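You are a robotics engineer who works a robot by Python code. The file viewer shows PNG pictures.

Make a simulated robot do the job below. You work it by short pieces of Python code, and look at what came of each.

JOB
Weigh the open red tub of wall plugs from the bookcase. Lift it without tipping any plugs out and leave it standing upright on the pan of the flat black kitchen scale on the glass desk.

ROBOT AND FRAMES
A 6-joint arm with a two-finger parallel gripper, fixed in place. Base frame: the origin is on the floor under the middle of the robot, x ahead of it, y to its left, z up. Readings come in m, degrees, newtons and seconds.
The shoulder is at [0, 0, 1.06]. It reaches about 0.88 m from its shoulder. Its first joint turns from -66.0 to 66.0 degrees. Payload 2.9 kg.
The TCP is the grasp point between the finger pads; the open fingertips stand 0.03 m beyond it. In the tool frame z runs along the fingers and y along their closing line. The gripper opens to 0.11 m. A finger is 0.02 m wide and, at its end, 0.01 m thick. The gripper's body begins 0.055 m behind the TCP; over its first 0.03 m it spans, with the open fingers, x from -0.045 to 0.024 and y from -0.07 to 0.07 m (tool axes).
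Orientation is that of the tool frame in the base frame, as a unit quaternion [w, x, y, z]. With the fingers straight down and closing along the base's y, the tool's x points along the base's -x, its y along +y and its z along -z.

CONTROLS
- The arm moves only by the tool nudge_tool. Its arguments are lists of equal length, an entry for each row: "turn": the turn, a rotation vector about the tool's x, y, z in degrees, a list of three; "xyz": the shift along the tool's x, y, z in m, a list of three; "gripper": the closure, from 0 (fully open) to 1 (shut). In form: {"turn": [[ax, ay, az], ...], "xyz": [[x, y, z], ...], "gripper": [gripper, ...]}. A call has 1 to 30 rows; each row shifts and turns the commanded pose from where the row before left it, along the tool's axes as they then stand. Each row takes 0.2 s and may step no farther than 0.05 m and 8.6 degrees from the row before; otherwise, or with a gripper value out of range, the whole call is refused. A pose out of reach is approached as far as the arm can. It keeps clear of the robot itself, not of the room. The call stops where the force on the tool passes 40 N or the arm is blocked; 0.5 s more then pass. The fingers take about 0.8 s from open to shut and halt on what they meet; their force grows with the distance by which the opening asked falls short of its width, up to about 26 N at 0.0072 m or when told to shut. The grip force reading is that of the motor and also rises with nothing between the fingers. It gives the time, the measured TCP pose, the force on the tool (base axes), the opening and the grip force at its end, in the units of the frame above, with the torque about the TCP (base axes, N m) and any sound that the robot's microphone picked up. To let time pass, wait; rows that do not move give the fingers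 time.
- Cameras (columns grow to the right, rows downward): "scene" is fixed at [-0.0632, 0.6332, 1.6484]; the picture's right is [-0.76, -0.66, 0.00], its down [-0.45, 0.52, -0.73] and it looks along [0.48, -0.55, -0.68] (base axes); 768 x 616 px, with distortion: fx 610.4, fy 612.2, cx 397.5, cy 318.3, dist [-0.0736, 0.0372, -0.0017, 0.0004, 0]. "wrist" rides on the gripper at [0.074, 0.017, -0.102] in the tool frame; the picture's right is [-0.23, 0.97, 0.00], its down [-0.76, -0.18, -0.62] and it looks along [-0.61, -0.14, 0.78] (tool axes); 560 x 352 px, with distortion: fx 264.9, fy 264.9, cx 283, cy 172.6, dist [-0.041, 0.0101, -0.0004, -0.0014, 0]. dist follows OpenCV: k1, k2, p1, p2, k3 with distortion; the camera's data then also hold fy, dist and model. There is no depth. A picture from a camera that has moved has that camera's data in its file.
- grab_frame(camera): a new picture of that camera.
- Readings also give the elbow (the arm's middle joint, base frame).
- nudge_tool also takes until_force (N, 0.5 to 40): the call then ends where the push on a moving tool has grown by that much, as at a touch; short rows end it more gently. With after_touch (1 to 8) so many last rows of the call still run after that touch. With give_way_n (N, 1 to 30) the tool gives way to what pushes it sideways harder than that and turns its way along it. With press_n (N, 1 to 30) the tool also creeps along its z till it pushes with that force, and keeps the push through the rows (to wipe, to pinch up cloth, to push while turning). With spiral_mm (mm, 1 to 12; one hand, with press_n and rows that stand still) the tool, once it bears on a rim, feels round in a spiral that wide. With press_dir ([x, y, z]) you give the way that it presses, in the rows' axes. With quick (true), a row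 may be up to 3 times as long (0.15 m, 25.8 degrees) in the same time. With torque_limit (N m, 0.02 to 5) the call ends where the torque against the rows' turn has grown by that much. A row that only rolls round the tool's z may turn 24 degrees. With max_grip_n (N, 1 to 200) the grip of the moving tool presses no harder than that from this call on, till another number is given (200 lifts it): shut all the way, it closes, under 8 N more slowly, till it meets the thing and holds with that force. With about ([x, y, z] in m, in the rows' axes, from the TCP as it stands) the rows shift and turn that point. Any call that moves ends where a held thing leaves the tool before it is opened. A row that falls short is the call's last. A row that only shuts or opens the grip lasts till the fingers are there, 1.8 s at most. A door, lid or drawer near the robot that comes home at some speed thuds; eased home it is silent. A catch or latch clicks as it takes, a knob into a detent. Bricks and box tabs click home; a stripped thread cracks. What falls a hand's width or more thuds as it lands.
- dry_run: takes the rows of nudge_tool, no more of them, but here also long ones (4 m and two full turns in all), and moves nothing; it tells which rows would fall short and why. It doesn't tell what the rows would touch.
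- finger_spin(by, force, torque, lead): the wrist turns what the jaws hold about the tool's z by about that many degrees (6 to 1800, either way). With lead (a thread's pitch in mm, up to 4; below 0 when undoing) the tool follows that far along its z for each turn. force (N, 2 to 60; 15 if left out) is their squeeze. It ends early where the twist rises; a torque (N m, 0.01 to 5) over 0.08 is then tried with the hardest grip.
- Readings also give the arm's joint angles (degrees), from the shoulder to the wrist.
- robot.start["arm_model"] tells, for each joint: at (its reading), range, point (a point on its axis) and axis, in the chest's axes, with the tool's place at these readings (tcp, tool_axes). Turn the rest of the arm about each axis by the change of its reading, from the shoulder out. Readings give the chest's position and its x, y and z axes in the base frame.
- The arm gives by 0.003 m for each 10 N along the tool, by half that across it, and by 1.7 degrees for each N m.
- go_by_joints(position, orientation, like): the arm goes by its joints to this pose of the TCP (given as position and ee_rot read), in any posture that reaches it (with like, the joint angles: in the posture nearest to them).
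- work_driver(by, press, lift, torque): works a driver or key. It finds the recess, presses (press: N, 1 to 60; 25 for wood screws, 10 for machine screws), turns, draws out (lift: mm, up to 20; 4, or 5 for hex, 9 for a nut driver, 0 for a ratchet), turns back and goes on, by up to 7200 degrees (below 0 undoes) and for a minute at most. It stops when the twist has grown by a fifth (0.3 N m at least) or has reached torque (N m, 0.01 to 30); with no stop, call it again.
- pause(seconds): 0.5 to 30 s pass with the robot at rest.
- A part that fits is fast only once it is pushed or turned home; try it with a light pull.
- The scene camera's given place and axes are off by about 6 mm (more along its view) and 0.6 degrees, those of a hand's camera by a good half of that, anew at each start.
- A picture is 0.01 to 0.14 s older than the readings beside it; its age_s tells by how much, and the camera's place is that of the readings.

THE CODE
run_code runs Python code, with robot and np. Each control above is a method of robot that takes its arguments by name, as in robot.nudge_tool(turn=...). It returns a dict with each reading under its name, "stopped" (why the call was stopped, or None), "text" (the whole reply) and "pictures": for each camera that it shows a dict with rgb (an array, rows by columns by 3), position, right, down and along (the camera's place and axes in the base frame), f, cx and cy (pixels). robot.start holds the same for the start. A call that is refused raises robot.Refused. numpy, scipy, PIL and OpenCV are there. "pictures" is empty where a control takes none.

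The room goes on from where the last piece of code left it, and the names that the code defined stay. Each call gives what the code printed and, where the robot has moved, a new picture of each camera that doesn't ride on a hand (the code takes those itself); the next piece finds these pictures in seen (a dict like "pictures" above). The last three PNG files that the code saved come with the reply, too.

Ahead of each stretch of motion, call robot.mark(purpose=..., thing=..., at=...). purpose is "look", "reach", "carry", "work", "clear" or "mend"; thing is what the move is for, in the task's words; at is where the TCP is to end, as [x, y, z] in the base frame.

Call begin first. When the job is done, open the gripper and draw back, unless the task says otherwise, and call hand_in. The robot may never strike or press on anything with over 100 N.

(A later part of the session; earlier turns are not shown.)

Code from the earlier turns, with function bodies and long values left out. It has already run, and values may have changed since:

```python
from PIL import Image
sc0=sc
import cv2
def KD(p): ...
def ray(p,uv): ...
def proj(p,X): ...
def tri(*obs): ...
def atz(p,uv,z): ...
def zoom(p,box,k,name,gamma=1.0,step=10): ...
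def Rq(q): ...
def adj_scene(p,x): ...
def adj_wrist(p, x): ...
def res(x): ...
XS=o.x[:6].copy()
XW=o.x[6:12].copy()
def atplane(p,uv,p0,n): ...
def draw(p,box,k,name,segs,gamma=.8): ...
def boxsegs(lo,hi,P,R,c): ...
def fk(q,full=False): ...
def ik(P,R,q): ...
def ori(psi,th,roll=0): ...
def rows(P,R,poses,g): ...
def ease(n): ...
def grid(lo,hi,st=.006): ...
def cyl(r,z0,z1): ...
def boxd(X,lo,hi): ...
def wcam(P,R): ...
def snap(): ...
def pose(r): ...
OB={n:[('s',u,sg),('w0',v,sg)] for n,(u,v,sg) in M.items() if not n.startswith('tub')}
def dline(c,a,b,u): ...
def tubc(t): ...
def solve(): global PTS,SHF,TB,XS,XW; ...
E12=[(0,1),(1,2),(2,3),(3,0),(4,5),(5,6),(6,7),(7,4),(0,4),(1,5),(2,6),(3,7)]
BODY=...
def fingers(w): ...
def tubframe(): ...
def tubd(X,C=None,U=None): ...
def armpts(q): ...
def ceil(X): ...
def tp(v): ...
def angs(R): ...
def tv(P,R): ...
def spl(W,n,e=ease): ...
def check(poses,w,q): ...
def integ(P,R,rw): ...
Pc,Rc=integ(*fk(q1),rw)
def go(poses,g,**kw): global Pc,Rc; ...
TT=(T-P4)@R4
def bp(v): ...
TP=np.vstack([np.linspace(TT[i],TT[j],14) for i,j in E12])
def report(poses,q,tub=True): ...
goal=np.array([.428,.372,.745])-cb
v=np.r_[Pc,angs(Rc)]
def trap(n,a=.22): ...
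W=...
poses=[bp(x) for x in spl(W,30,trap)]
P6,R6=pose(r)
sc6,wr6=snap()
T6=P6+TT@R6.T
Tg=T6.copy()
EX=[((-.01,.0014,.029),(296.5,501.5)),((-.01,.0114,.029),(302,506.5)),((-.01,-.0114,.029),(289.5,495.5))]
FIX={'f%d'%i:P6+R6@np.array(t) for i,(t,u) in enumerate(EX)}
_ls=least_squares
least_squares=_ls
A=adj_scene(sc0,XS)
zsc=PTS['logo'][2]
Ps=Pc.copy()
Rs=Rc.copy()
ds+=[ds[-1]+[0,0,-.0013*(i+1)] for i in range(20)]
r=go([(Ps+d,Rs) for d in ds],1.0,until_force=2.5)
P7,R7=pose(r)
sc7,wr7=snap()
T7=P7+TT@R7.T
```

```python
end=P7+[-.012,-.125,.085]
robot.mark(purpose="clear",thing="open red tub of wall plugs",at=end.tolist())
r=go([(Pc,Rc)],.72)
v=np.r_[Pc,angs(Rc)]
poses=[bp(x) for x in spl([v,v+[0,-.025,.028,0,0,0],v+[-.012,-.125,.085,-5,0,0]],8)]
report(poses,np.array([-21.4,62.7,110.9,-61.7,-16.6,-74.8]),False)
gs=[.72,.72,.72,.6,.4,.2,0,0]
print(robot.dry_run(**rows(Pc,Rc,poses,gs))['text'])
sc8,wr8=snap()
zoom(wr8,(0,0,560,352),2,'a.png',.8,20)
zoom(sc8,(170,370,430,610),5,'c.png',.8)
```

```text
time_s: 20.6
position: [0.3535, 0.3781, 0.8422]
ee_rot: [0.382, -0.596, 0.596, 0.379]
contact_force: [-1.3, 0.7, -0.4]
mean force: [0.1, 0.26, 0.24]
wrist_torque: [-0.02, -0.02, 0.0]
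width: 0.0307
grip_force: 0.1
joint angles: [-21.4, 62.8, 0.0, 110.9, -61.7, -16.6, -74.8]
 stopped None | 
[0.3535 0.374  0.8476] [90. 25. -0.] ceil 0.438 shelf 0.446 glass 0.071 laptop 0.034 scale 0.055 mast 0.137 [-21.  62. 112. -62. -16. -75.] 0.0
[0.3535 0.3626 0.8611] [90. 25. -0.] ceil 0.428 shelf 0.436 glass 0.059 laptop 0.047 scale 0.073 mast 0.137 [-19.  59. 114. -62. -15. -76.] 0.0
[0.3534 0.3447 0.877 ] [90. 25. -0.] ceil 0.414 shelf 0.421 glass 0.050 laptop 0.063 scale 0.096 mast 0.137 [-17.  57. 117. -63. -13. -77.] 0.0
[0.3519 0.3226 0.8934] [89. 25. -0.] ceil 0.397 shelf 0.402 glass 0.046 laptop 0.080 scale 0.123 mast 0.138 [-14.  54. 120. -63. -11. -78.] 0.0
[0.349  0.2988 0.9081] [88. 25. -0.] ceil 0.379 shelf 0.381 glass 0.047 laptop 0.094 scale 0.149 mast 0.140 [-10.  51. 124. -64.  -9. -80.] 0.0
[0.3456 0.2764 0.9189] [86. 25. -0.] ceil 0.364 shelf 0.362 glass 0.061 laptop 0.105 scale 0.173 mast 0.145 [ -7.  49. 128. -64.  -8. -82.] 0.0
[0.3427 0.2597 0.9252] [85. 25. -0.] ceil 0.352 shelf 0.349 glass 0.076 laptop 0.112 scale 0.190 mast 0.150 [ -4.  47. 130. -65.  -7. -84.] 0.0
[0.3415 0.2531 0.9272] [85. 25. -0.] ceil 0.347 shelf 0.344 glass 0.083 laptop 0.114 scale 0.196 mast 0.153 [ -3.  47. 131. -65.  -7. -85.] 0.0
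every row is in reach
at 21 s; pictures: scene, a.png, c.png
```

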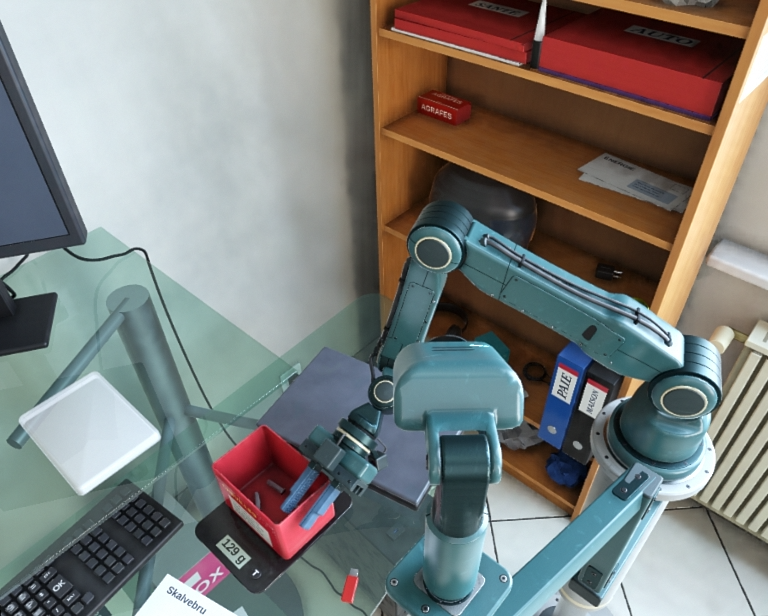

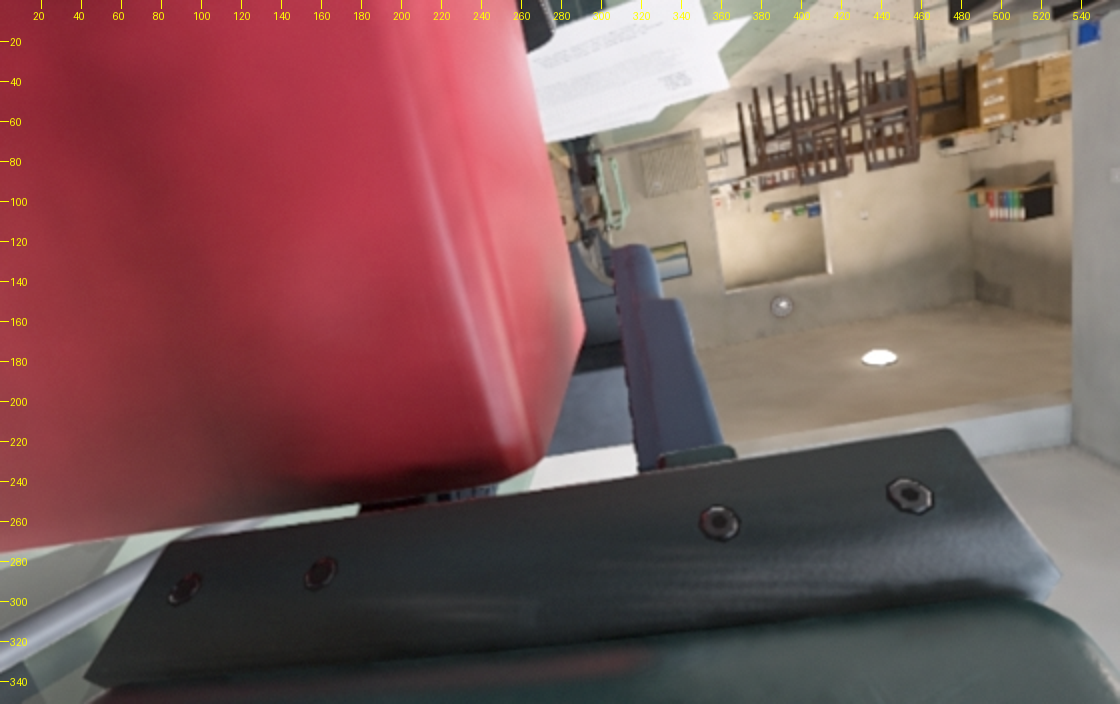

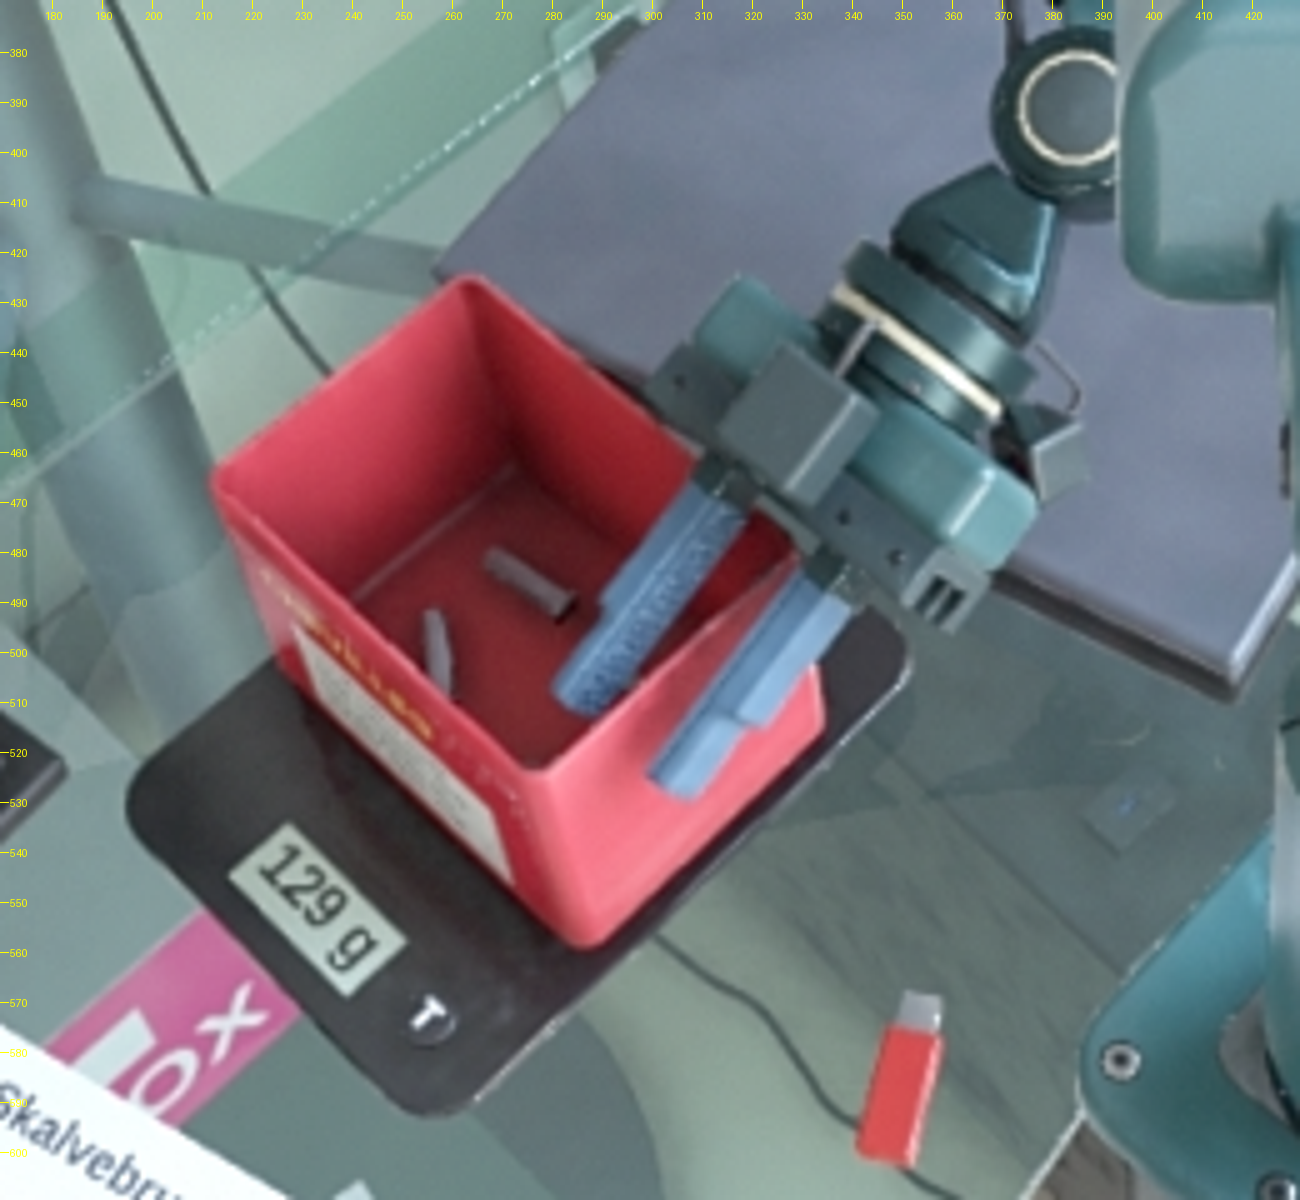

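```python
robot.mark(purpose="clear",thing="open red tub of wall plugs",at=poses[-1][0].tolist())
r=go(poses,gs)
sc9,wr9=snap()
zoom(sc9,(170,370,430,610),5,'c.png',.8)
Image.fromarray(sc9['rgb']).resize((1536,1232),Image.LANCZOS).save('a.png')
d=np.abs(cv2.GaussianBlur(sc9['rgb'],(3,3),0).astype(int)-cv2.GaussianBlur(sc0['rgb'],(3,3),0)).max(2)
Image.fromarray(np.clip(d*3,0,255).astype(np.uint8)).save('b.png')
```

```text
time_s: 22.6
position: [0.3411, 0.2541, 0.9272]
ee_rot: [0.399, -0.569, 0.622, 0.361]
contact_force: [0.1, 0.4, -0.4]
wrist_torque: [0.0, -0.02, 0.04]
width: 0.1095
grip_force: 0.1
joint angles: [-2.9, 47.0, 0.0, 130.8, -64.7, -6.5, -84.9]
 stopped None |
at 23 s; pictures: scene, c.png, a.png, b.png
```

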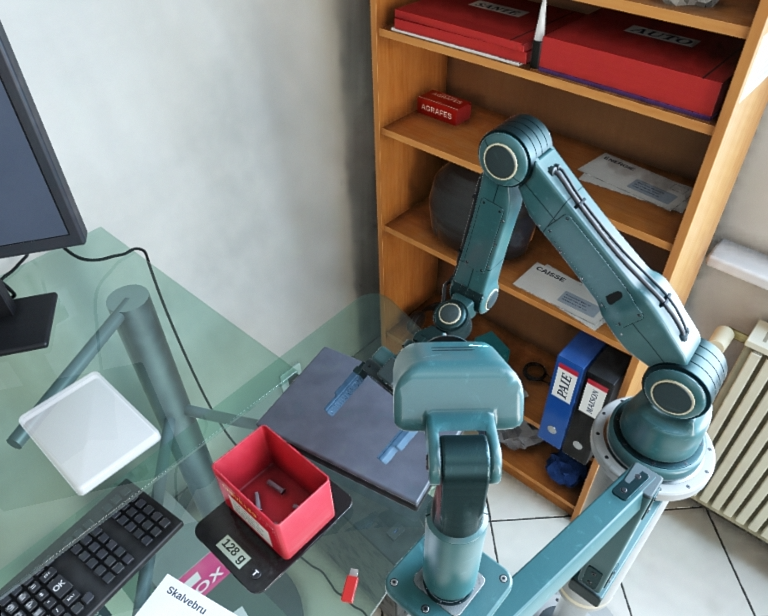

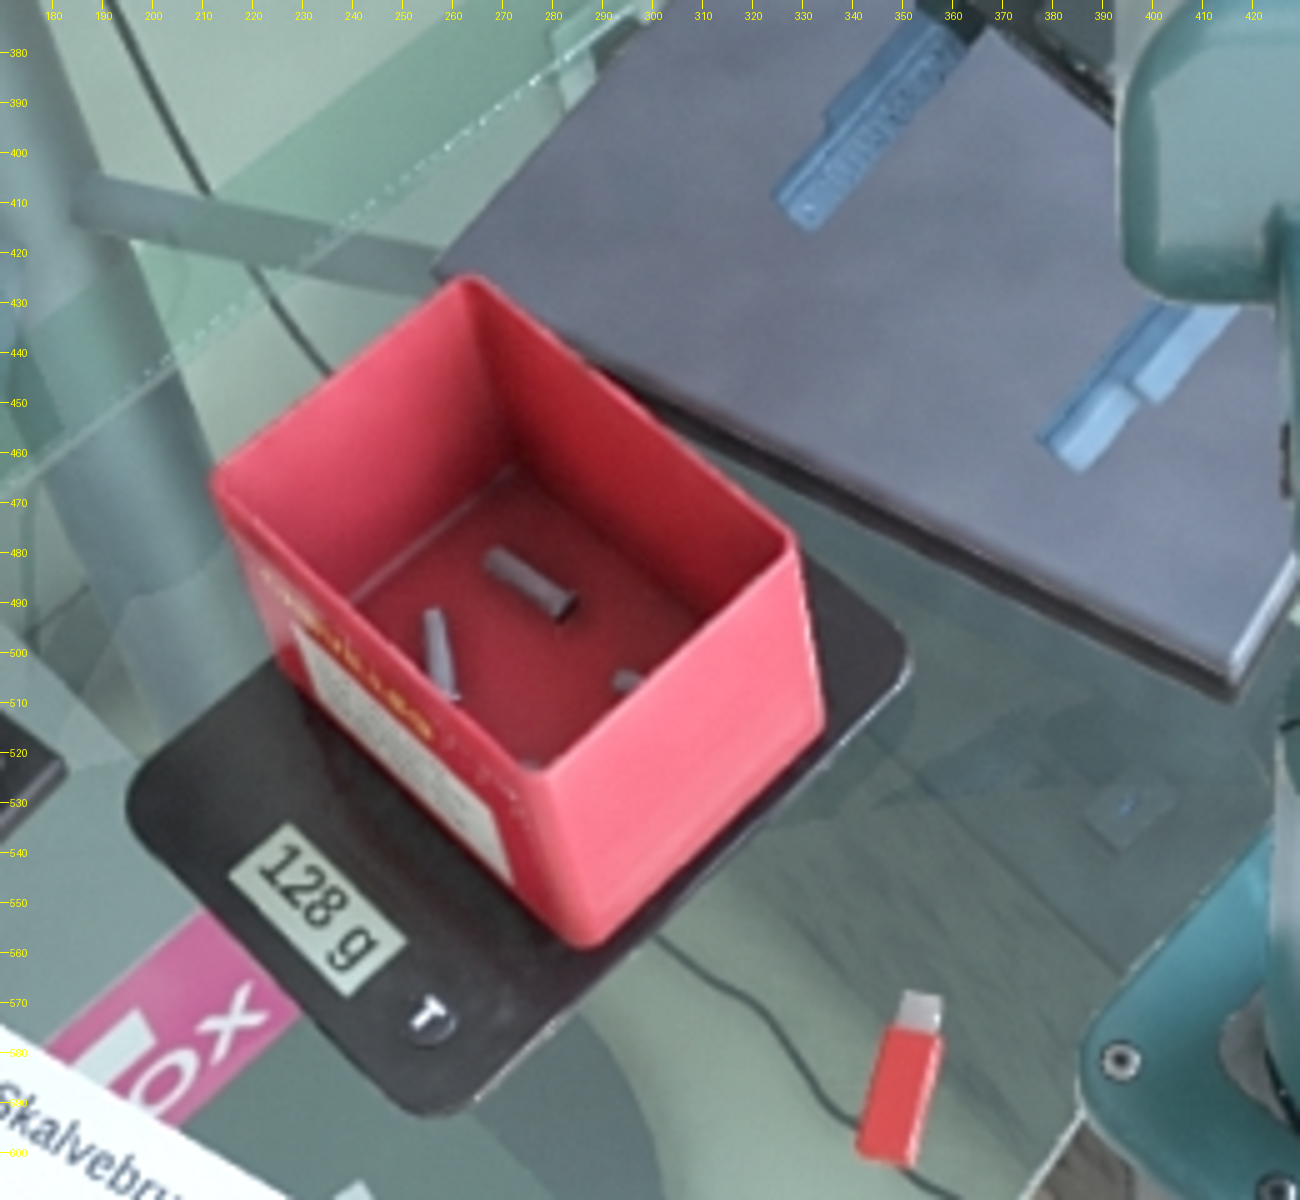

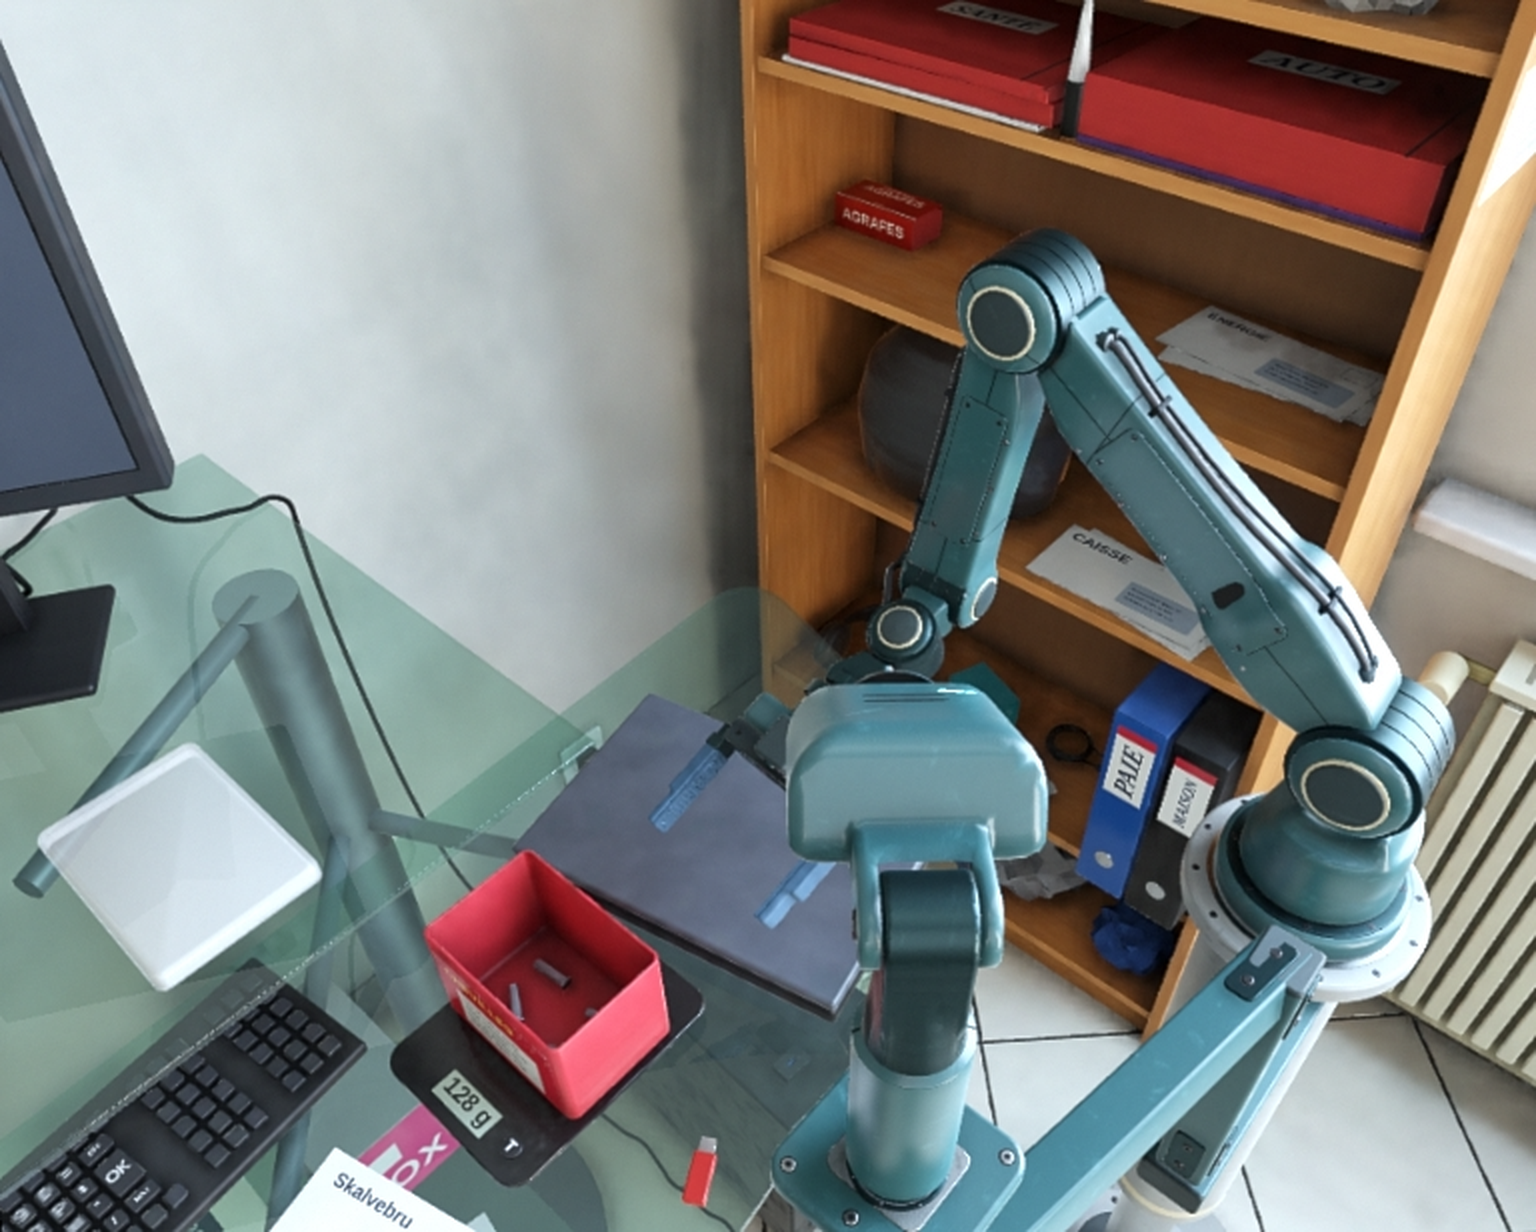

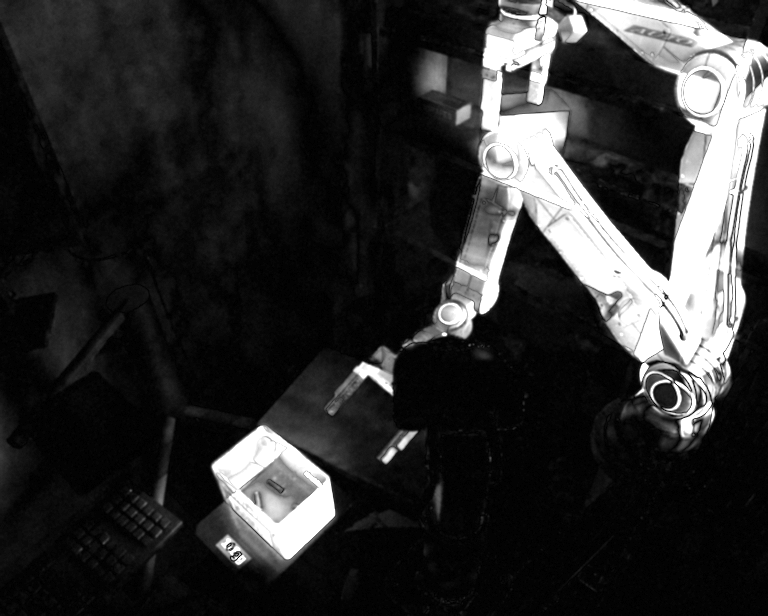

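Request:
hand_in()

```text
Handed in.
```

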